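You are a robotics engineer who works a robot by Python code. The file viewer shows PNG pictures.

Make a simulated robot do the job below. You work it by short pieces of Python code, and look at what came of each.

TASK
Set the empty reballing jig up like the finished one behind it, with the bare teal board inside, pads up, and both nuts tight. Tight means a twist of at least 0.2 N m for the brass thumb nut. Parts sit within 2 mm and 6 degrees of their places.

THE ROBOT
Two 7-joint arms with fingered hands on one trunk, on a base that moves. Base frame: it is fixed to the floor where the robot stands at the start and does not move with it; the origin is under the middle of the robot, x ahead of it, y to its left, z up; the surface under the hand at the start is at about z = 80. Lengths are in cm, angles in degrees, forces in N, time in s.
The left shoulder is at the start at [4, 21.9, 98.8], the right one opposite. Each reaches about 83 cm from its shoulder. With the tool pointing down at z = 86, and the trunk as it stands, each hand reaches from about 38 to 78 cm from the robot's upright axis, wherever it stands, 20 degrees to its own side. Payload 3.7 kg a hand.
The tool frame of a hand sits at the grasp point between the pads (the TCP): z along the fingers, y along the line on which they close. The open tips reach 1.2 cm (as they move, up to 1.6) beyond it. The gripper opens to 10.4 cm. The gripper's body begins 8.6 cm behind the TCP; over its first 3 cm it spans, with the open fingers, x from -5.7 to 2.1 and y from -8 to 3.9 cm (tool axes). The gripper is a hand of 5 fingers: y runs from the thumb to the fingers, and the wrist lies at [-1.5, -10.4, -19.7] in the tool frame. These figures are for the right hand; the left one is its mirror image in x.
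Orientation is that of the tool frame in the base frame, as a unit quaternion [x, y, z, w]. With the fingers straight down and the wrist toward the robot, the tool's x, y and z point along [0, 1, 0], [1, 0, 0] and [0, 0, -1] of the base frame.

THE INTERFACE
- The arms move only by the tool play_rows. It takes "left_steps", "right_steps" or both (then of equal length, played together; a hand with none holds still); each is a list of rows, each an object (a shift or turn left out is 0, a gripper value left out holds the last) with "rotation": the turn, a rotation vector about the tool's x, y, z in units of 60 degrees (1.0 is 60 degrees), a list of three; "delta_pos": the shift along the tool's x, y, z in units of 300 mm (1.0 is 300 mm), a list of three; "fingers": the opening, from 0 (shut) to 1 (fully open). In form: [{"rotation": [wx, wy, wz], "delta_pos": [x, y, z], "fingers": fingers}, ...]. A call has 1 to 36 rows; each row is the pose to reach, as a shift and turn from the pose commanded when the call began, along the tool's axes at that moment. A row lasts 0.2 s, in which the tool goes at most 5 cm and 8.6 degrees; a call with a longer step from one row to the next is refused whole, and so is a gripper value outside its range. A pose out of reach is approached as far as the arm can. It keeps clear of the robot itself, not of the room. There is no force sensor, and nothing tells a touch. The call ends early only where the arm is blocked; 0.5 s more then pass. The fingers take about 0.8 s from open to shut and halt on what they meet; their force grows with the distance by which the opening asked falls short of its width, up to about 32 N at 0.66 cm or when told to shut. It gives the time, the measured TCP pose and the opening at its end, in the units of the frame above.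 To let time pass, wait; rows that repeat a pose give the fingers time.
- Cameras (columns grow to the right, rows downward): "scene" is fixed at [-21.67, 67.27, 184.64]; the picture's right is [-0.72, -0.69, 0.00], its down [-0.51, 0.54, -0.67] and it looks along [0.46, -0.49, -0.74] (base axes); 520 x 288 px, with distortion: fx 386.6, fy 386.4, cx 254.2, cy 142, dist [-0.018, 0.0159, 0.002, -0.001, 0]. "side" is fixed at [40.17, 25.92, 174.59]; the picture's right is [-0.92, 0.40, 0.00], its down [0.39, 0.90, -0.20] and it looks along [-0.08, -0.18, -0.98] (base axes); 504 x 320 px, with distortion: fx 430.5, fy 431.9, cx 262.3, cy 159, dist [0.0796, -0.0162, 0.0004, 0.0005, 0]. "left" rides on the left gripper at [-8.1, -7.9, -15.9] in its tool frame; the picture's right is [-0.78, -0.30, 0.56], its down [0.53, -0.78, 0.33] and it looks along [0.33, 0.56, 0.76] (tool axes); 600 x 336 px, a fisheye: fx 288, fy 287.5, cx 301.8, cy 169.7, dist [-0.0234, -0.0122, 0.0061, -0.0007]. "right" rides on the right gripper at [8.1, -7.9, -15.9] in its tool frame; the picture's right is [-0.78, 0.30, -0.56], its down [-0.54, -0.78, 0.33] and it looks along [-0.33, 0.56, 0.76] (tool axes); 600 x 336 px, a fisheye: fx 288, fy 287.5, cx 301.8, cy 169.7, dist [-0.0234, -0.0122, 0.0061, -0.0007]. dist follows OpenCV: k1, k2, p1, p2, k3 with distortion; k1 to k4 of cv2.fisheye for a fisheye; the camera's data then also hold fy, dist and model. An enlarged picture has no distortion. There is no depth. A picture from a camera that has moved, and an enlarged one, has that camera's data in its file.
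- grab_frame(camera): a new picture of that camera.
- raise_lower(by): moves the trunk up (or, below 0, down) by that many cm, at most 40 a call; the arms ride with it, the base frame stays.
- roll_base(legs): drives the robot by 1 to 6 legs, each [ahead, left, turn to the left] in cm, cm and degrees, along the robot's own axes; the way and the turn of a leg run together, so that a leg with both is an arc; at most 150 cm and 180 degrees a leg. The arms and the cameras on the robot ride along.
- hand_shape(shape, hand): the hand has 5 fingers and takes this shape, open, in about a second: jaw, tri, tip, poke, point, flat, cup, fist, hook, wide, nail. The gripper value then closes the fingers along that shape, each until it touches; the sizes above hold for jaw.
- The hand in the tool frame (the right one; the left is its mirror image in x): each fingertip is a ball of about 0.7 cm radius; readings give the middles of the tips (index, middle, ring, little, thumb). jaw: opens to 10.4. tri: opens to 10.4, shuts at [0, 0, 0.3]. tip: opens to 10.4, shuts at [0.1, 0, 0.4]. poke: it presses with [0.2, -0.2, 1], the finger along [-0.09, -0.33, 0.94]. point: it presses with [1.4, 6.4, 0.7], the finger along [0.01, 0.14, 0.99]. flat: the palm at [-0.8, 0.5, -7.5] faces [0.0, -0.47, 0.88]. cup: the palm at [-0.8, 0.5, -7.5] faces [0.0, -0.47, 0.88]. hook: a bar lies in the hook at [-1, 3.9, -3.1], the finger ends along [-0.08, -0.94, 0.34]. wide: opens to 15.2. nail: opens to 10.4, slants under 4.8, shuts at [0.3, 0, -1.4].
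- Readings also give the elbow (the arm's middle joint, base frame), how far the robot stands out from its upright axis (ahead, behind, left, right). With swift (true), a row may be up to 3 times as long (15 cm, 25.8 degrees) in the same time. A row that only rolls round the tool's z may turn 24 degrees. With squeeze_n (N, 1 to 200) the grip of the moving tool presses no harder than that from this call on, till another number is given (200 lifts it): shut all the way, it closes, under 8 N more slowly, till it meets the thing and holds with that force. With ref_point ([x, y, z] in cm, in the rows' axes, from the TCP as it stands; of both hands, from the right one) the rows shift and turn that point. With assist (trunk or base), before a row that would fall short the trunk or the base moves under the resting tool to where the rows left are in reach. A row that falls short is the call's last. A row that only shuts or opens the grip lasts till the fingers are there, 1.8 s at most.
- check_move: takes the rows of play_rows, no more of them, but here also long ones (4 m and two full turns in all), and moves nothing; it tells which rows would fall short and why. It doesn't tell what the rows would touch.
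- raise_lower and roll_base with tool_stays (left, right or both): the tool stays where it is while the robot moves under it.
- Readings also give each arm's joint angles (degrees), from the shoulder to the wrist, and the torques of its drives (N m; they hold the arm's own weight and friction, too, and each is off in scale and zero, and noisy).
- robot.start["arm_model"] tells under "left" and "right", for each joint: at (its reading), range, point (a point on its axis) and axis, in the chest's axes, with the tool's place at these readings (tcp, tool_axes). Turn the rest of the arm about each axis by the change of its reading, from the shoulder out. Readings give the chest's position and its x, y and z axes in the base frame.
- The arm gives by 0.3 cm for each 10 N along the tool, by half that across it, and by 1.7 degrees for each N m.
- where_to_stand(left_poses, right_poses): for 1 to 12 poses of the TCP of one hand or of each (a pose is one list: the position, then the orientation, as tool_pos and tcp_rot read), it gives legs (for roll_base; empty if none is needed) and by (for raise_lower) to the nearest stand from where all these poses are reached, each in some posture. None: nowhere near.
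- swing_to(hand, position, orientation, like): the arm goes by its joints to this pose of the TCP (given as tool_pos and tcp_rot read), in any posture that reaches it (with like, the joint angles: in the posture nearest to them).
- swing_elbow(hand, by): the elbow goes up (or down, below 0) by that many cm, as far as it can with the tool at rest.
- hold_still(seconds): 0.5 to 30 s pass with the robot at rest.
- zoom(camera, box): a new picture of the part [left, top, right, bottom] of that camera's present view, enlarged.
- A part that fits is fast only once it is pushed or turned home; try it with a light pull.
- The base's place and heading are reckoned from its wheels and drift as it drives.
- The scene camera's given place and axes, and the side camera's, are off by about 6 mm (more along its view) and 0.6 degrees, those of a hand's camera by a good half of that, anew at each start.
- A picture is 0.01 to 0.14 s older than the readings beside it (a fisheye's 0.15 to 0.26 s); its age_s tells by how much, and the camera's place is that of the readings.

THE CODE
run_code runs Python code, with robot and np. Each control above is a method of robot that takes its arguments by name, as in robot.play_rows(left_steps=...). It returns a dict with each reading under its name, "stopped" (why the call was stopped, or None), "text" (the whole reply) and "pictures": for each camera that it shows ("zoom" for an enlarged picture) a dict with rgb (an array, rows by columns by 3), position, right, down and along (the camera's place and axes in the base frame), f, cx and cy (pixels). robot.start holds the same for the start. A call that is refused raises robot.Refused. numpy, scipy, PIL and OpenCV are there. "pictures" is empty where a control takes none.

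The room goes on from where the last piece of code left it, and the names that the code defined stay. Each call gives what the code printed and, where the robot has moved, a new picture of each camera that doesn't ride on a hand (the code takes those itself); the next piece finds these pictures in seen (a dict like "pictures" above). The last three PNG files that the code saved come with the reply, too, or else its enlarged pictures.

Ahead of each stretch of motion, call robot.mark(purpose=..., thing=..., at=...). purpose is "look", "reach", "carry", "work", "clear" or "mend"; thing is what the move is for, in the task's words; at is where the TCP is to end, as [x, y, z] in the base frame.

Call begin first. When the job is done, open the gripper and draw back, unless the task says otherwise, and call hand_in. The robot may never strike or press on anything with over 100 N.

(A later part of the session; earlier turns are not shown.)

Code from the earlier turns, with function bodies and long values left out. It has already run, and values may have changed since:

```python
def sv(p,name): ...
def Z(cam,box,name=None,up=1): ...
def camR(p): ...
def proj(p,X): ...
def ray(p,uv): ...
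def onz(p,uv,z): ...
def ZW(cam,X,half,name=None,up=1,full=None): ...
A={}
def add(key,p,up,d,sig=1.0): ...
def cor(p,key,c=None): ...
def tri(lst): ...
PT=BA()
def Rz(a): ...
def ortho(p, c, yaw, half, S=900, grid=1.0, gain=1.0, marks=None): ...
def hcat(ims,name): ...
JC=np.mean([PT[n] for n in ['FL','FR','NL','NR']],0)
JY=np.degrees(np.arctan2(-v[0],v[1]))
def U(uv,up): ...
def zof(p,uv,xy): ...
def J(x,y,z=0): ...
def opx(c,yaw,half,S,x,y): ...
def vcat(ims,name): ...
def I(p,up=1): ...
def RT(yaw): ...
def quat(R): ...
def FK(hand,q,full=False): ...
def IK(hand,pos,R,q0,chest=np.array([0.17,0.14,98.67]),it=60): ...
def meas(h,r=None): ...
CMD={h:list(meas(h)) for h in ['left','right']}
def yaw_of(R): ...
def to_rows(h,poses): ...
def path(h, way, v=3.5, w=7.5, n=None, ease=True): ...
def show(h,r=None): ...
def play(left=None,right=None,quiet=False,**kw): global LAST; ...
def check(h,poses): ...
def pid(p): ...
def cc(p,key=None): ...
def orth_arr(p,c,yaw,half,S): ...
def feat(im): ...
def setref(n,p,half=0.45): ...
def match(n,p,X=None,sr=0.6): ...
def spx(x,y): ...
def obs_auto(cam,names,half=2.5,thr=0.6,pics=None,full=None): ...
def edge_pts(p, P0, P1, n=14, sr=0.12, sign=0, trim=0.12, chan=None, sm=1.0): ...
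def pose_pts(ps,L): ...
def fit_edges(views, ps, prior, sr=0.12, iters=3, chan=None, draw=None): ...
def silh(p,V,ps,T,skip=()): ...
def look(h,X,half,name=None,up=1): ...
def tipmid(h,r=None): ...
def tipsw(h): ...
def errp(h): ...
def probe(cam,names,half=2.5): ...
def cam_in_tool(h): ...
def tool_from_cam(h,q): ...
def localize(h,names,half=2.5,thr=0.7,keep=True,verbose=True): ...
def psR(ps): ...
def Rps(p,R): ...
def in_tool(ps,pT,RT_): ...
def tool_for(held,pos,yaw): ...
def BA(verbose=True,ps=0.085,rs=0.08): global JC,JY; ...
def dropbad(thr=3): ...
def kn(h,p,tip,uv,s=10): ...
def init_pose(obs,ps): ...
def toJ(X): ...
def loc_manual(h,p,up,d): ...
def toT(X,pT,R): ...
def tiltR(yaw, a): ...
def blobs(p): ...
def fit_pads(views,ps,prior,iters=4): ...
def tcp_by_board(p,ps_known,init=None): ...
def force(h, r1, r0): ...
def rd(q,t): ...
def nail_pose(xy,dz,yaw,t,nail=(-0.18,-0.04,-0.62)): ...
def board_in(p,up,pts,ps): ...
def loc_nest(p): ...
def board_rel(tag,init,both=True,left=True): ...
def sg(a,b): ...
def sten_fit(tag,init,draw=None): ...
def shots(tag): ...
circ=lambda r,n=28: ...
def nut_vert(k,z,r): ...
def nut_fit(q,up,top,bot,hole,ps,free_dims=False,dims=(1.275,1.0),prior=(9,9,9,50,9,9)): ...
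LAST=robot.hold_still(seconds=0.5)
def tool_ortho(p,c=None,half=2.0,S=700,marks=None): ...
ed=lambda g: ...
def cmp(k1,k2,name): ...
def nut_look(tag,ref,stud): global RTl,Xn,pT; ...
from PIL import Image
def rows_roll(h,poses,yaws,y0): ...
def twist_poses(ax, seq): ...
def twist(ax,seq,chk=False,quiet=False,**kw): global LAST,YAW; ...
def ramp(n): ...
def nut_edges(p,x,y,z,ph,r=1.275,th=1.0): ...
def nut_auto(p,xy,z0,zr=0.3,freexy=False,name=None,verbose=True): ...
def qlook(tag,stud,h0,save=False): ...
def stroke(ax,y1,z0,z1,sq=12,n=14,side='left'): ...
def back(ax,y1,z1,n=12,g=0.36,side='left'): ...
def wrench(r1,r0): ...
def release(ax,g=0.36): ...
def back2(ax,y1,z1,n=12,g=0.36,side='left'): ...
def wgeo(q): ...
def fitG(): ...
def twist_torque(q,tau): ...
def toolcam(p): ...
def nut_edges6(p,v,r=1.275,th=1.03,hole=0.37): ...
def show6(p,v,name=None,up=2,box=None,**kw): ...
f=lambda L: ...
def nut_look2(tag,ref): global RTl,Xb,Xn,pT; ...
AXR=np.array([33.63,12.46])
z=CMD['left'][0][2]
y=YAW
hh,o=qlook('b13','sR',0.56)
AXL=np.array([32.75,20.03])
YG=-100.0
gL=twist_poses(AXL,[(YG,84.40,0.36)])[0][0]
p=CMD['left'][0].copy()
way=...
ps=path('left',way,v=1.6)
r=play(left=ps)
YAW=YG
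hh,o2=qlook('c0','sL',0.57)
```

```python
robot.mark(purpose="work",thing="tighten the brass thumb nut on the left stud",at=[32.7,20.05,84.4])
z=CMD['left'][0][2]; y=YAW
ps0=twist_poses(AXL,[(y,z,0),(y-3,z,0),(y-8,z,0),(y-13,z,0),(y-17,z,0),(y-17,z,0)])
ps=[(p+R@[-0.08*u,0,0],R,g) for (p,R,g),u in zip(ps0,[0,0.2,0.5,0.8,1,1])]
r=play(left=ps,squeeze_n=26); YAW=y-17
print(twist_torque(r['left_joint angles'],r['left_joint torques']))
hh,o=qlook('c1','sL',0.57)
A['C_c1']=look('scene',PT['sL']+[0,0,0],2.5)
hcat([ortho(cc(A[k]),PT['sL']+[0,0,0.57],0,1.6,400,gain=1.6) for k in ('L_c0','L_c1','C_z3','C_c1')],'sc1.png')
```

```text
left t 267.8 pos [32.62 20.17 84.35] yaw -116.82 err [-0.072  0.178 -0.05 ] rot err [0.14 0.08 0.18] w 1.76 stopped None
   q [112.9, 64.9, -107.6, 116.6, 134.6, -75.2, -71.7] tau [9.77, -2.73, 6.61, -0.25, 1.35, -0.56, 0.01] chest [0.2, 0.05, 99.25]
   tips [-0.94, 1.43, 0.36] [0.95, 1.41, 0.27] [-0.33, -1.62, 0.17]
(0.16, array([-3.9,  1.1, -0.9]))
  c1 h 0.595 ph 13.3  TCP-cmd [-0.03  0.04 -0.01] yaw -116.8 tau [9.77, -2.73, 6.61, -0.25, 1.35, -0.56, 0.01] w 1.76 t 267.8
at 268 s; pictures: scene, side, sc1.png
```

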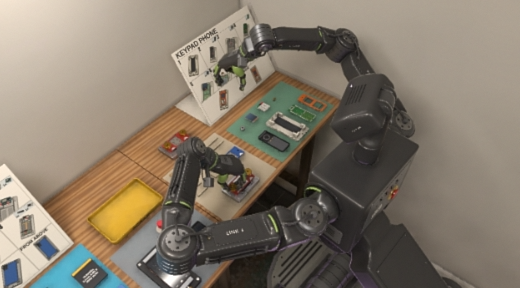

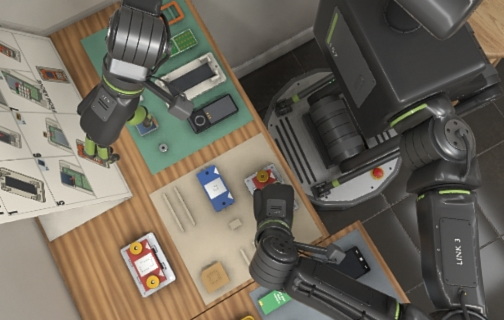

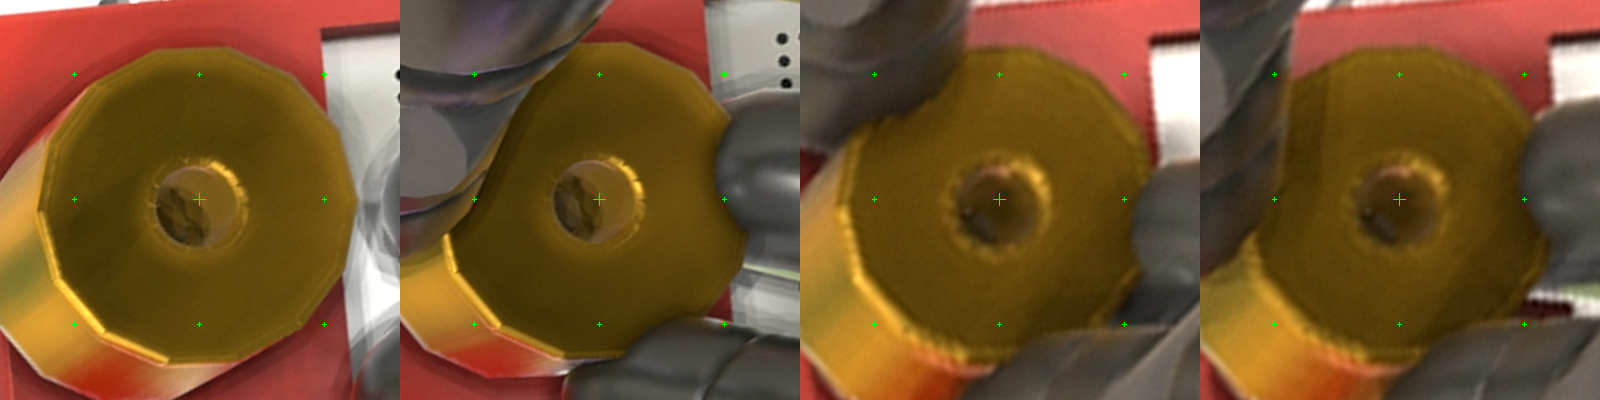

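```python
robot.mark(purpose="work",thing="tighten the brass thumb nut on the left stud",at=[32.7,20.05,84.4])
z=CMD['left'][0][2]; y=YAW
ps0=twist_poses(AXL,[(y-3,z,0),(y-8,z,0),(y-13,z,0),(y-13,z,0)])
ps=[(p+R@[-0.08-0.03*u,0,0],R,g) for (p,R,g),u in zip(ps0,[0.3,0.6,1,1])]
r=play(left=ps,squeeze_n=28); YAW=y-13
print(twist_torque(r['left_joint angles'],r['left_joint torques']))
hh,o=qlook('c2','sL',0.57)
A['C_c2']=look('scene',PT['sL']+[0,0,0],2.5)
hcat([ortho(cc(A[k]),PT['sL']+[0,0,0.57],0,1.6,400,gain=1.6) for k in ('L_c1','L_c2','C_c1','C_c2')],'sc2.png')
```

```text
left t 268.9 pos [32.66 20.09 84.35] yaw -129.73 err [-0.002  0.064 -0.05 ] rot err [ 0.11 -0.04  0.27] w 1.7 stopped None
   q [112.3, 60.3, -107.9, 113.2, 137.1, -81.1, -82.6] tau [9.36, -2.8, 6.17, 0.38, 1.29, -1.17, 0.0] chest [0.22, 0.03, 99.16]
   tips [-0.85, 1.4, 0.26] [0.94, 1.43, 0.33] [-0.11, -1.74, 0.25]
(0.24, array([-5.3,  1.1, -1. ]))
  c2 h 0.581 ph 13.6  TCP-cmd [-0.01  0.    0.02] yaw -129.5 tau [9.36, -2.8, 6.17, 0.38, 1.29, -1.17, 0.0] w 1.7 t 268.9
at 269 s; pictures: scene, side, sc2.png
```

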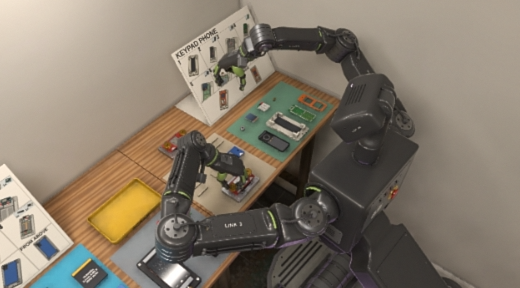

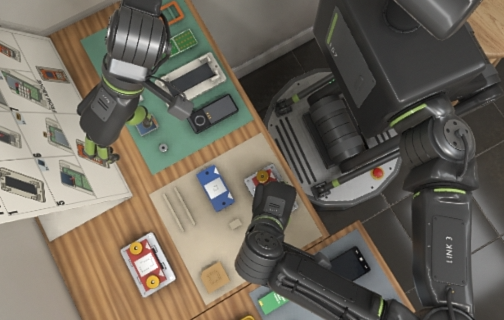

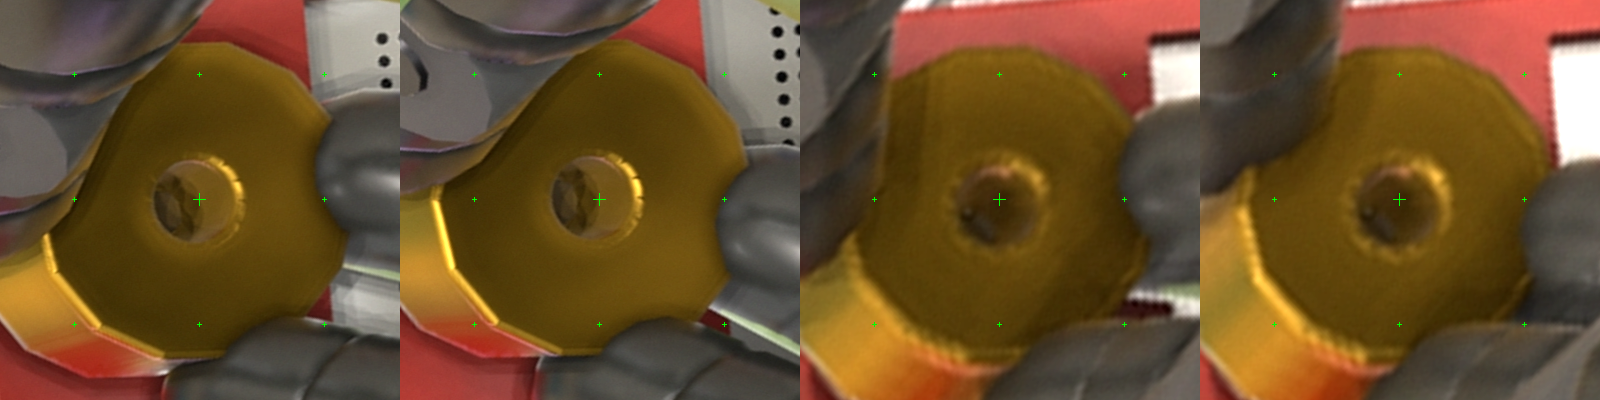

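```python
robot.mark(purpose="clear",thing="brass thumb nut on the left stud",at=[32.7,20.0,92.0])
rg=LAST; p,R=CMD['left']
r=play(left=[(p,R,0.38)]); print('wrench',np.round(wrench(rg,r),2),twist_torque(r['left_joint angles'],r['left_joint torques']))
hh,o=qlook('c3','sL',0.57); o.save('sc3.png')
```

```text
left t 270.2 pos [32.55 20.21 84.48] yaw -129.88 err [-0.112  0.184  0.08 ] rot err [0.25 0.03 0.12] w 4.17 stopped None
   q [112.2, 60.2, -107.9, 113.2, 137.2, -81.3, -82.7] tau [10.21, -2.58, 6.26, -1.03, 0.76, 0.14, 0.02] chest [0.02, 0.16, 99.27]
   tips [-0.85, 2.57, 0.47] [0.93, 2.71, 0.36] [0.01, -2.79, 0.2]
wrench [-4.93  2.33  1.05  0.    0.   -0.3 ] (-0.06, array([ 0.1, -0.2,  0.1]))
  c3 h 0.484 ph 14.2  TCP-cmd [-0.2   0.05 -0.  ] yaw -129.9 tau [10.21, -2.58, 6.26, -1.03, 0.76, 0.14, 0.02] w 4.17 t 270.2
at 270 s; pictures: scene, side, sc3.png
```

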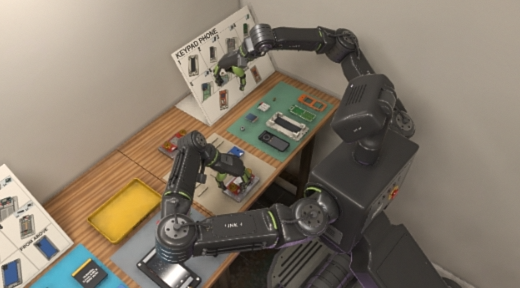

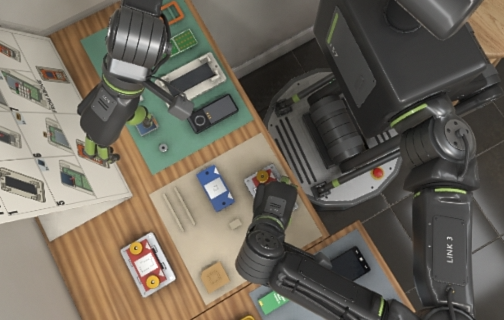

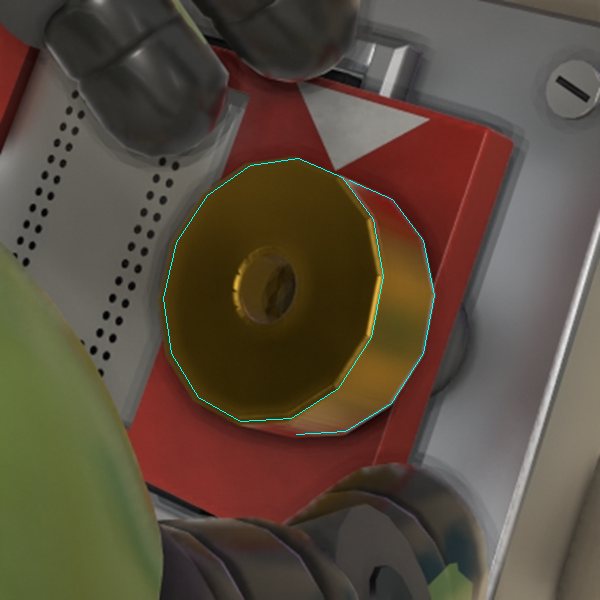

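```python
p=CMD['left'][0].copy(); end=np.array([36.0,32.0,98.0])
ps=path('left',[(p+[0,0,2.5],RT(YAW),0.42),(p+[0.6,2.5,7.5],RT(YAW+8),0.6),(end,RT(-105),0.8)],v=3.2); ps.append(ps[-1])
print(robot.check_move(left_steps=to_rows('left',ps))['text'])
robot.mark(purpose="clear",thing="finished reballing jig",at=[float(x) for x in end])
r=play(left=ps)
FJ=np.mean([PT[k] for k in ('fFL','fFR','fNL','fNR')],0); d=PT['fFL']+PT['fFR']-PT['fNL']-PT['fNR']; FY=np.degrees(np.arctan2(d[1],d[0])); print(FJ,FY,JC,JY)
A['S_fin']=look('side',JC+[0,0,1.3],7.0); A['S_ref']=look('side',FJ+[0,0,1.3],7.0)
A['C_fin']=look('scene',JC+[0,0,1.0],6.0); A['C_ref']=look('scene',FJ+[0,0,1.0],6.0)
hcat([ortho(cc(A['S_fin']),JC+[0,0,1.33],JY,(4.0,5.9),800),ortho(cc(A['S_ref']),FJ+[0,0,1.35],FY,(4.0,5.9),800)],'fin1.png')
hcat([Image.fromarray(A[k]['rgb']).resize((832,461),Image.LANCZOS) for k in ('C_fin','C_ref')],'fin2.png')
```

```text
every row is in reach
left fingertips at the last pose, as now bent (base frame): [[34.4, 29.8, 97.6], [36.1, 29.2, 97.6], [38.5, 32.0, 103.8], [39.6, 31.8, 104.3], [36.7, 34.7, 97.9]]
left t 272.5 pos [36.1  32.14 98.13] yaw -104.93 err [0.1  0.14 0.13] rot err [0.03 0.23 0.07] w 7.94 stopped None
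   q [127.2, 69.4, -102.9, 92.3, 141.4, -101.7, -69.8] tau [8.93, -5.3, 6.51, -1.49, 0.65, 0.23, -0.01] chest [0.12, 0.16, 99.36]
   tips [-0.94, 4.79, 0.41] [0.81, 4.82, 0.49] [0.03, -5.0, 0.25]
[62.539 19.5   81.505] 6.181884361008086 [33.175 16.252 81.7  ] 6.440175290772221
at 273 s; pictures: scene, side, fin1.png, fin2.png
```

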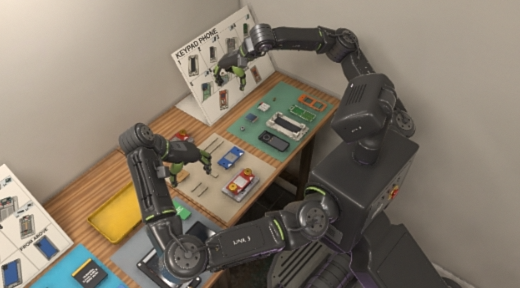

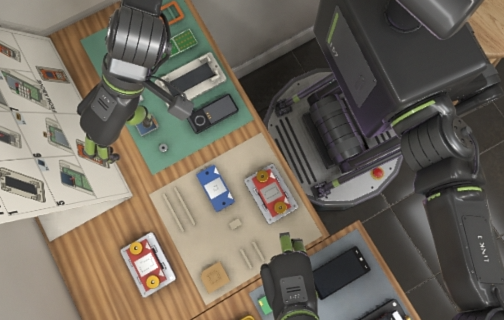

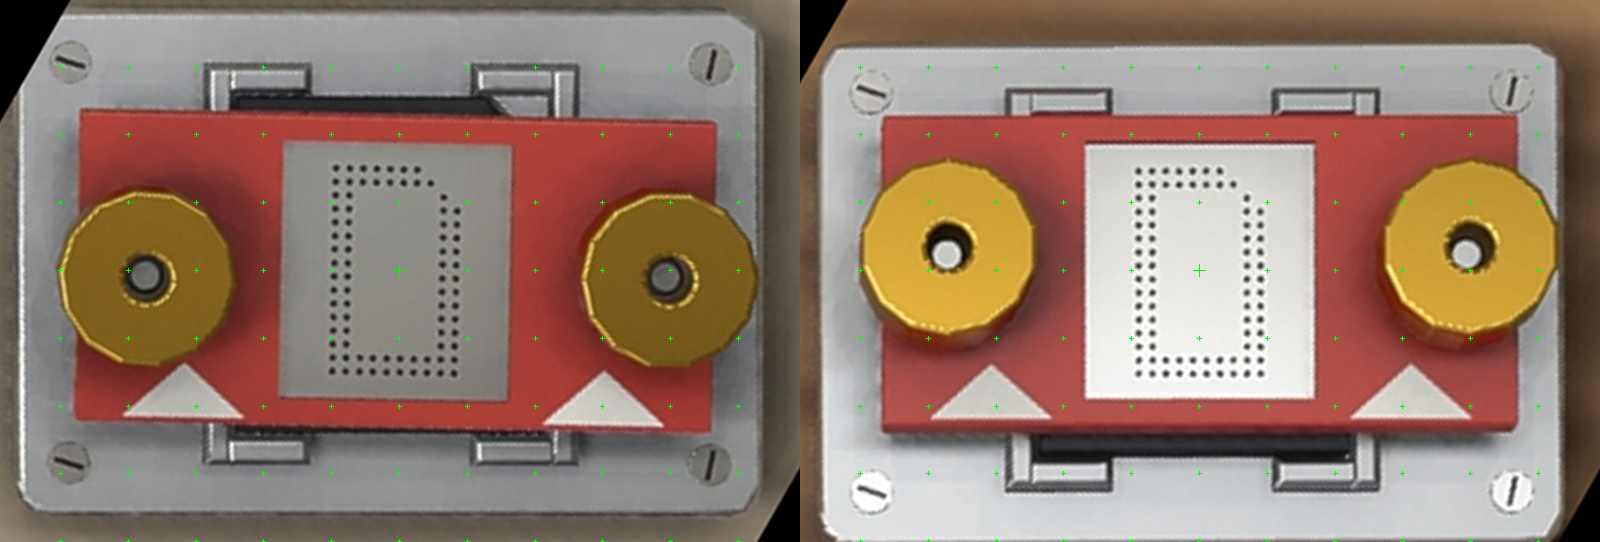

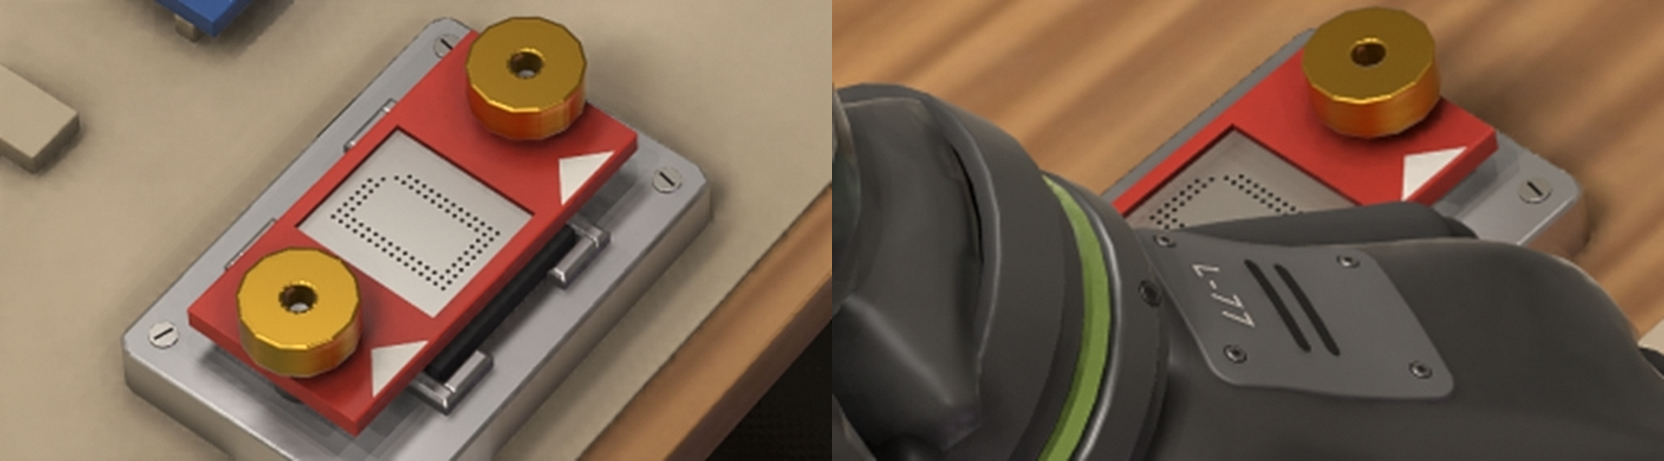

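```python
for nm,xy,z0,zb in (('left',PT['sL'],84.5,JC[2]),('right',PT['sR'],84.5,JC[2]),('finished right',PT['fnR'],84.3,FJ[2])):
    ps_=look('side',np.r_[xy[:2],z0-0.5],2.2); pc_=look('scene',np.r_[xy[:2],z0-0.5],2.4)
    xy_=np.array(xy[:2]); z=z0
    for it in range(2):
        v,_=nut_auto(cc(ps_),xy_,z,zr=0.05,freexy=True,verbose=False)
        c=np.array(cc(ps_)['position']); xy_=(c+(v[:3]-c)*(z-c[2])/(v[2]-c[2]))[:2]
        w,_=nut_auto(cc(pc_),xy_,z,zr=0.25,verbose=False); z=w[2]
    print(nm,'xy',np.round(xy_,2),'top over base screws %.2f'%(z-zb),'phase %.1f'%v[3])
ims=[]
for cam in ('side','scene'):
    a=robot.start['pictures'][cam]['rgb']; b=robot.grab_frame(camera=cam)['pictures'][cam]['rgb']
    hcat([Image.fromarray(x).resize((int(x.shape[1]*1.6),int(x.shape[0]*1.6)),Image.LANCZOS) for x in (a,b)],'fin_%s.png'%cam)
```

```text
left xy [32.73 20.04] top over base screws 2.69 phase 14.6
right xy [33.58 12.5 ] top over base screws 2.81 phase 18.6
finished right xy [62.94 15.73] top over base screws 2.78 phase 5.7
at 273 s; pictures: fin_side.png, fin_scene.png
```

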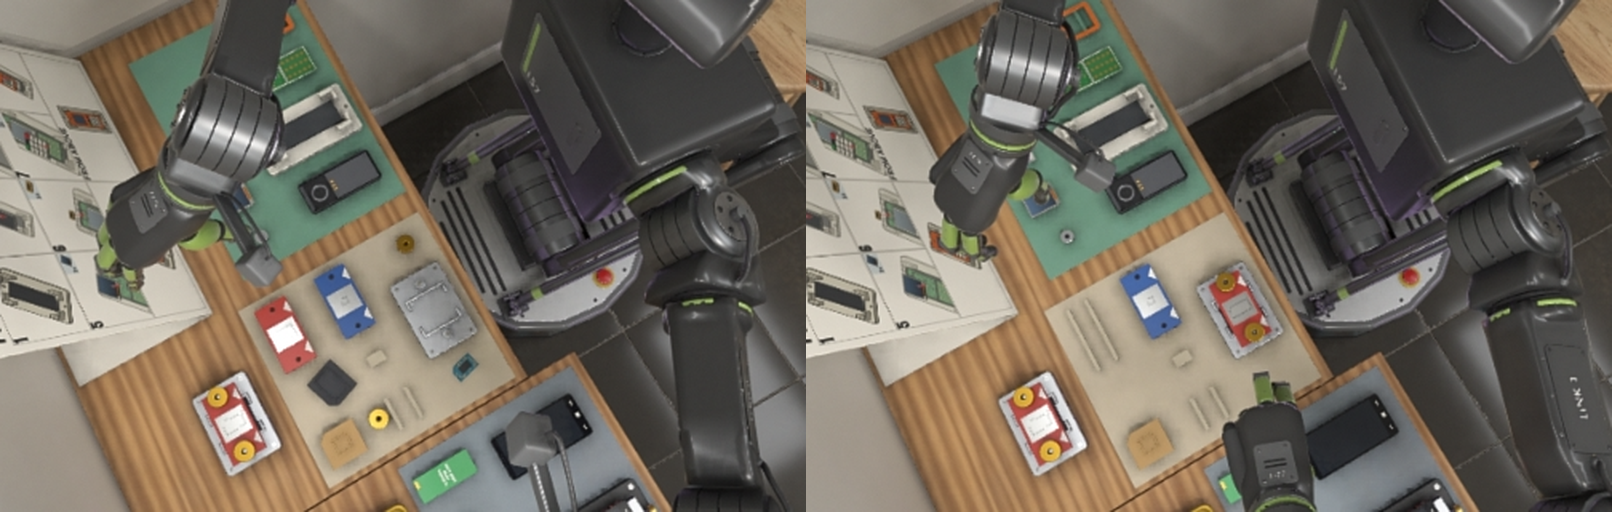

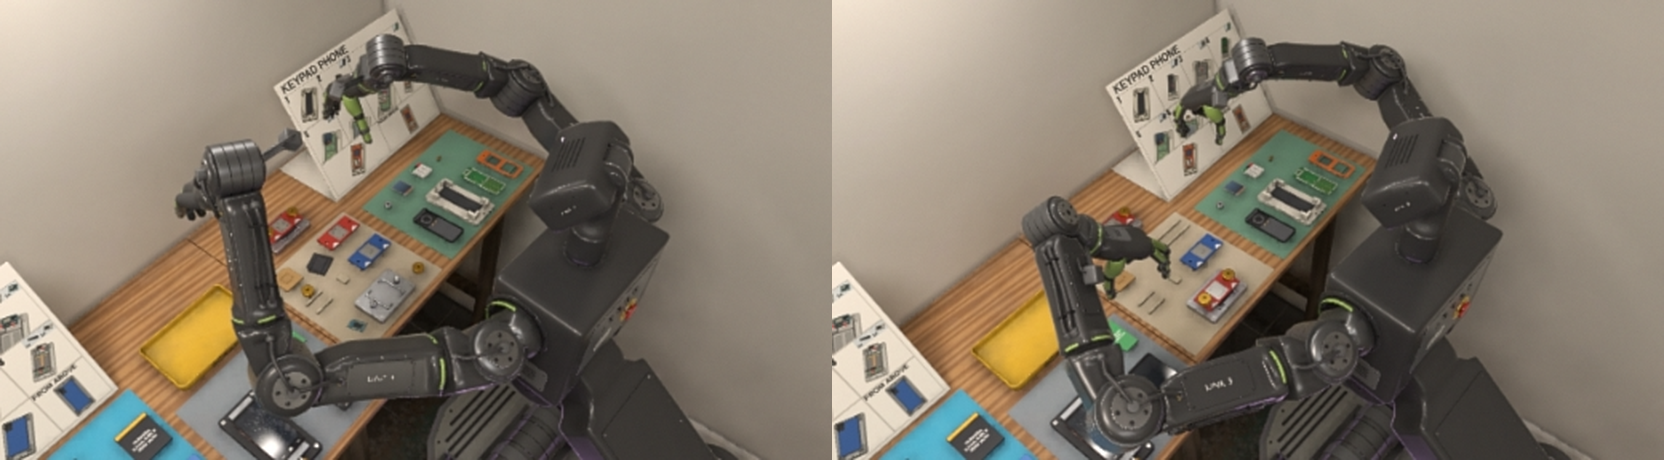

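Request:
hand_in()

```text
Handed in.
```

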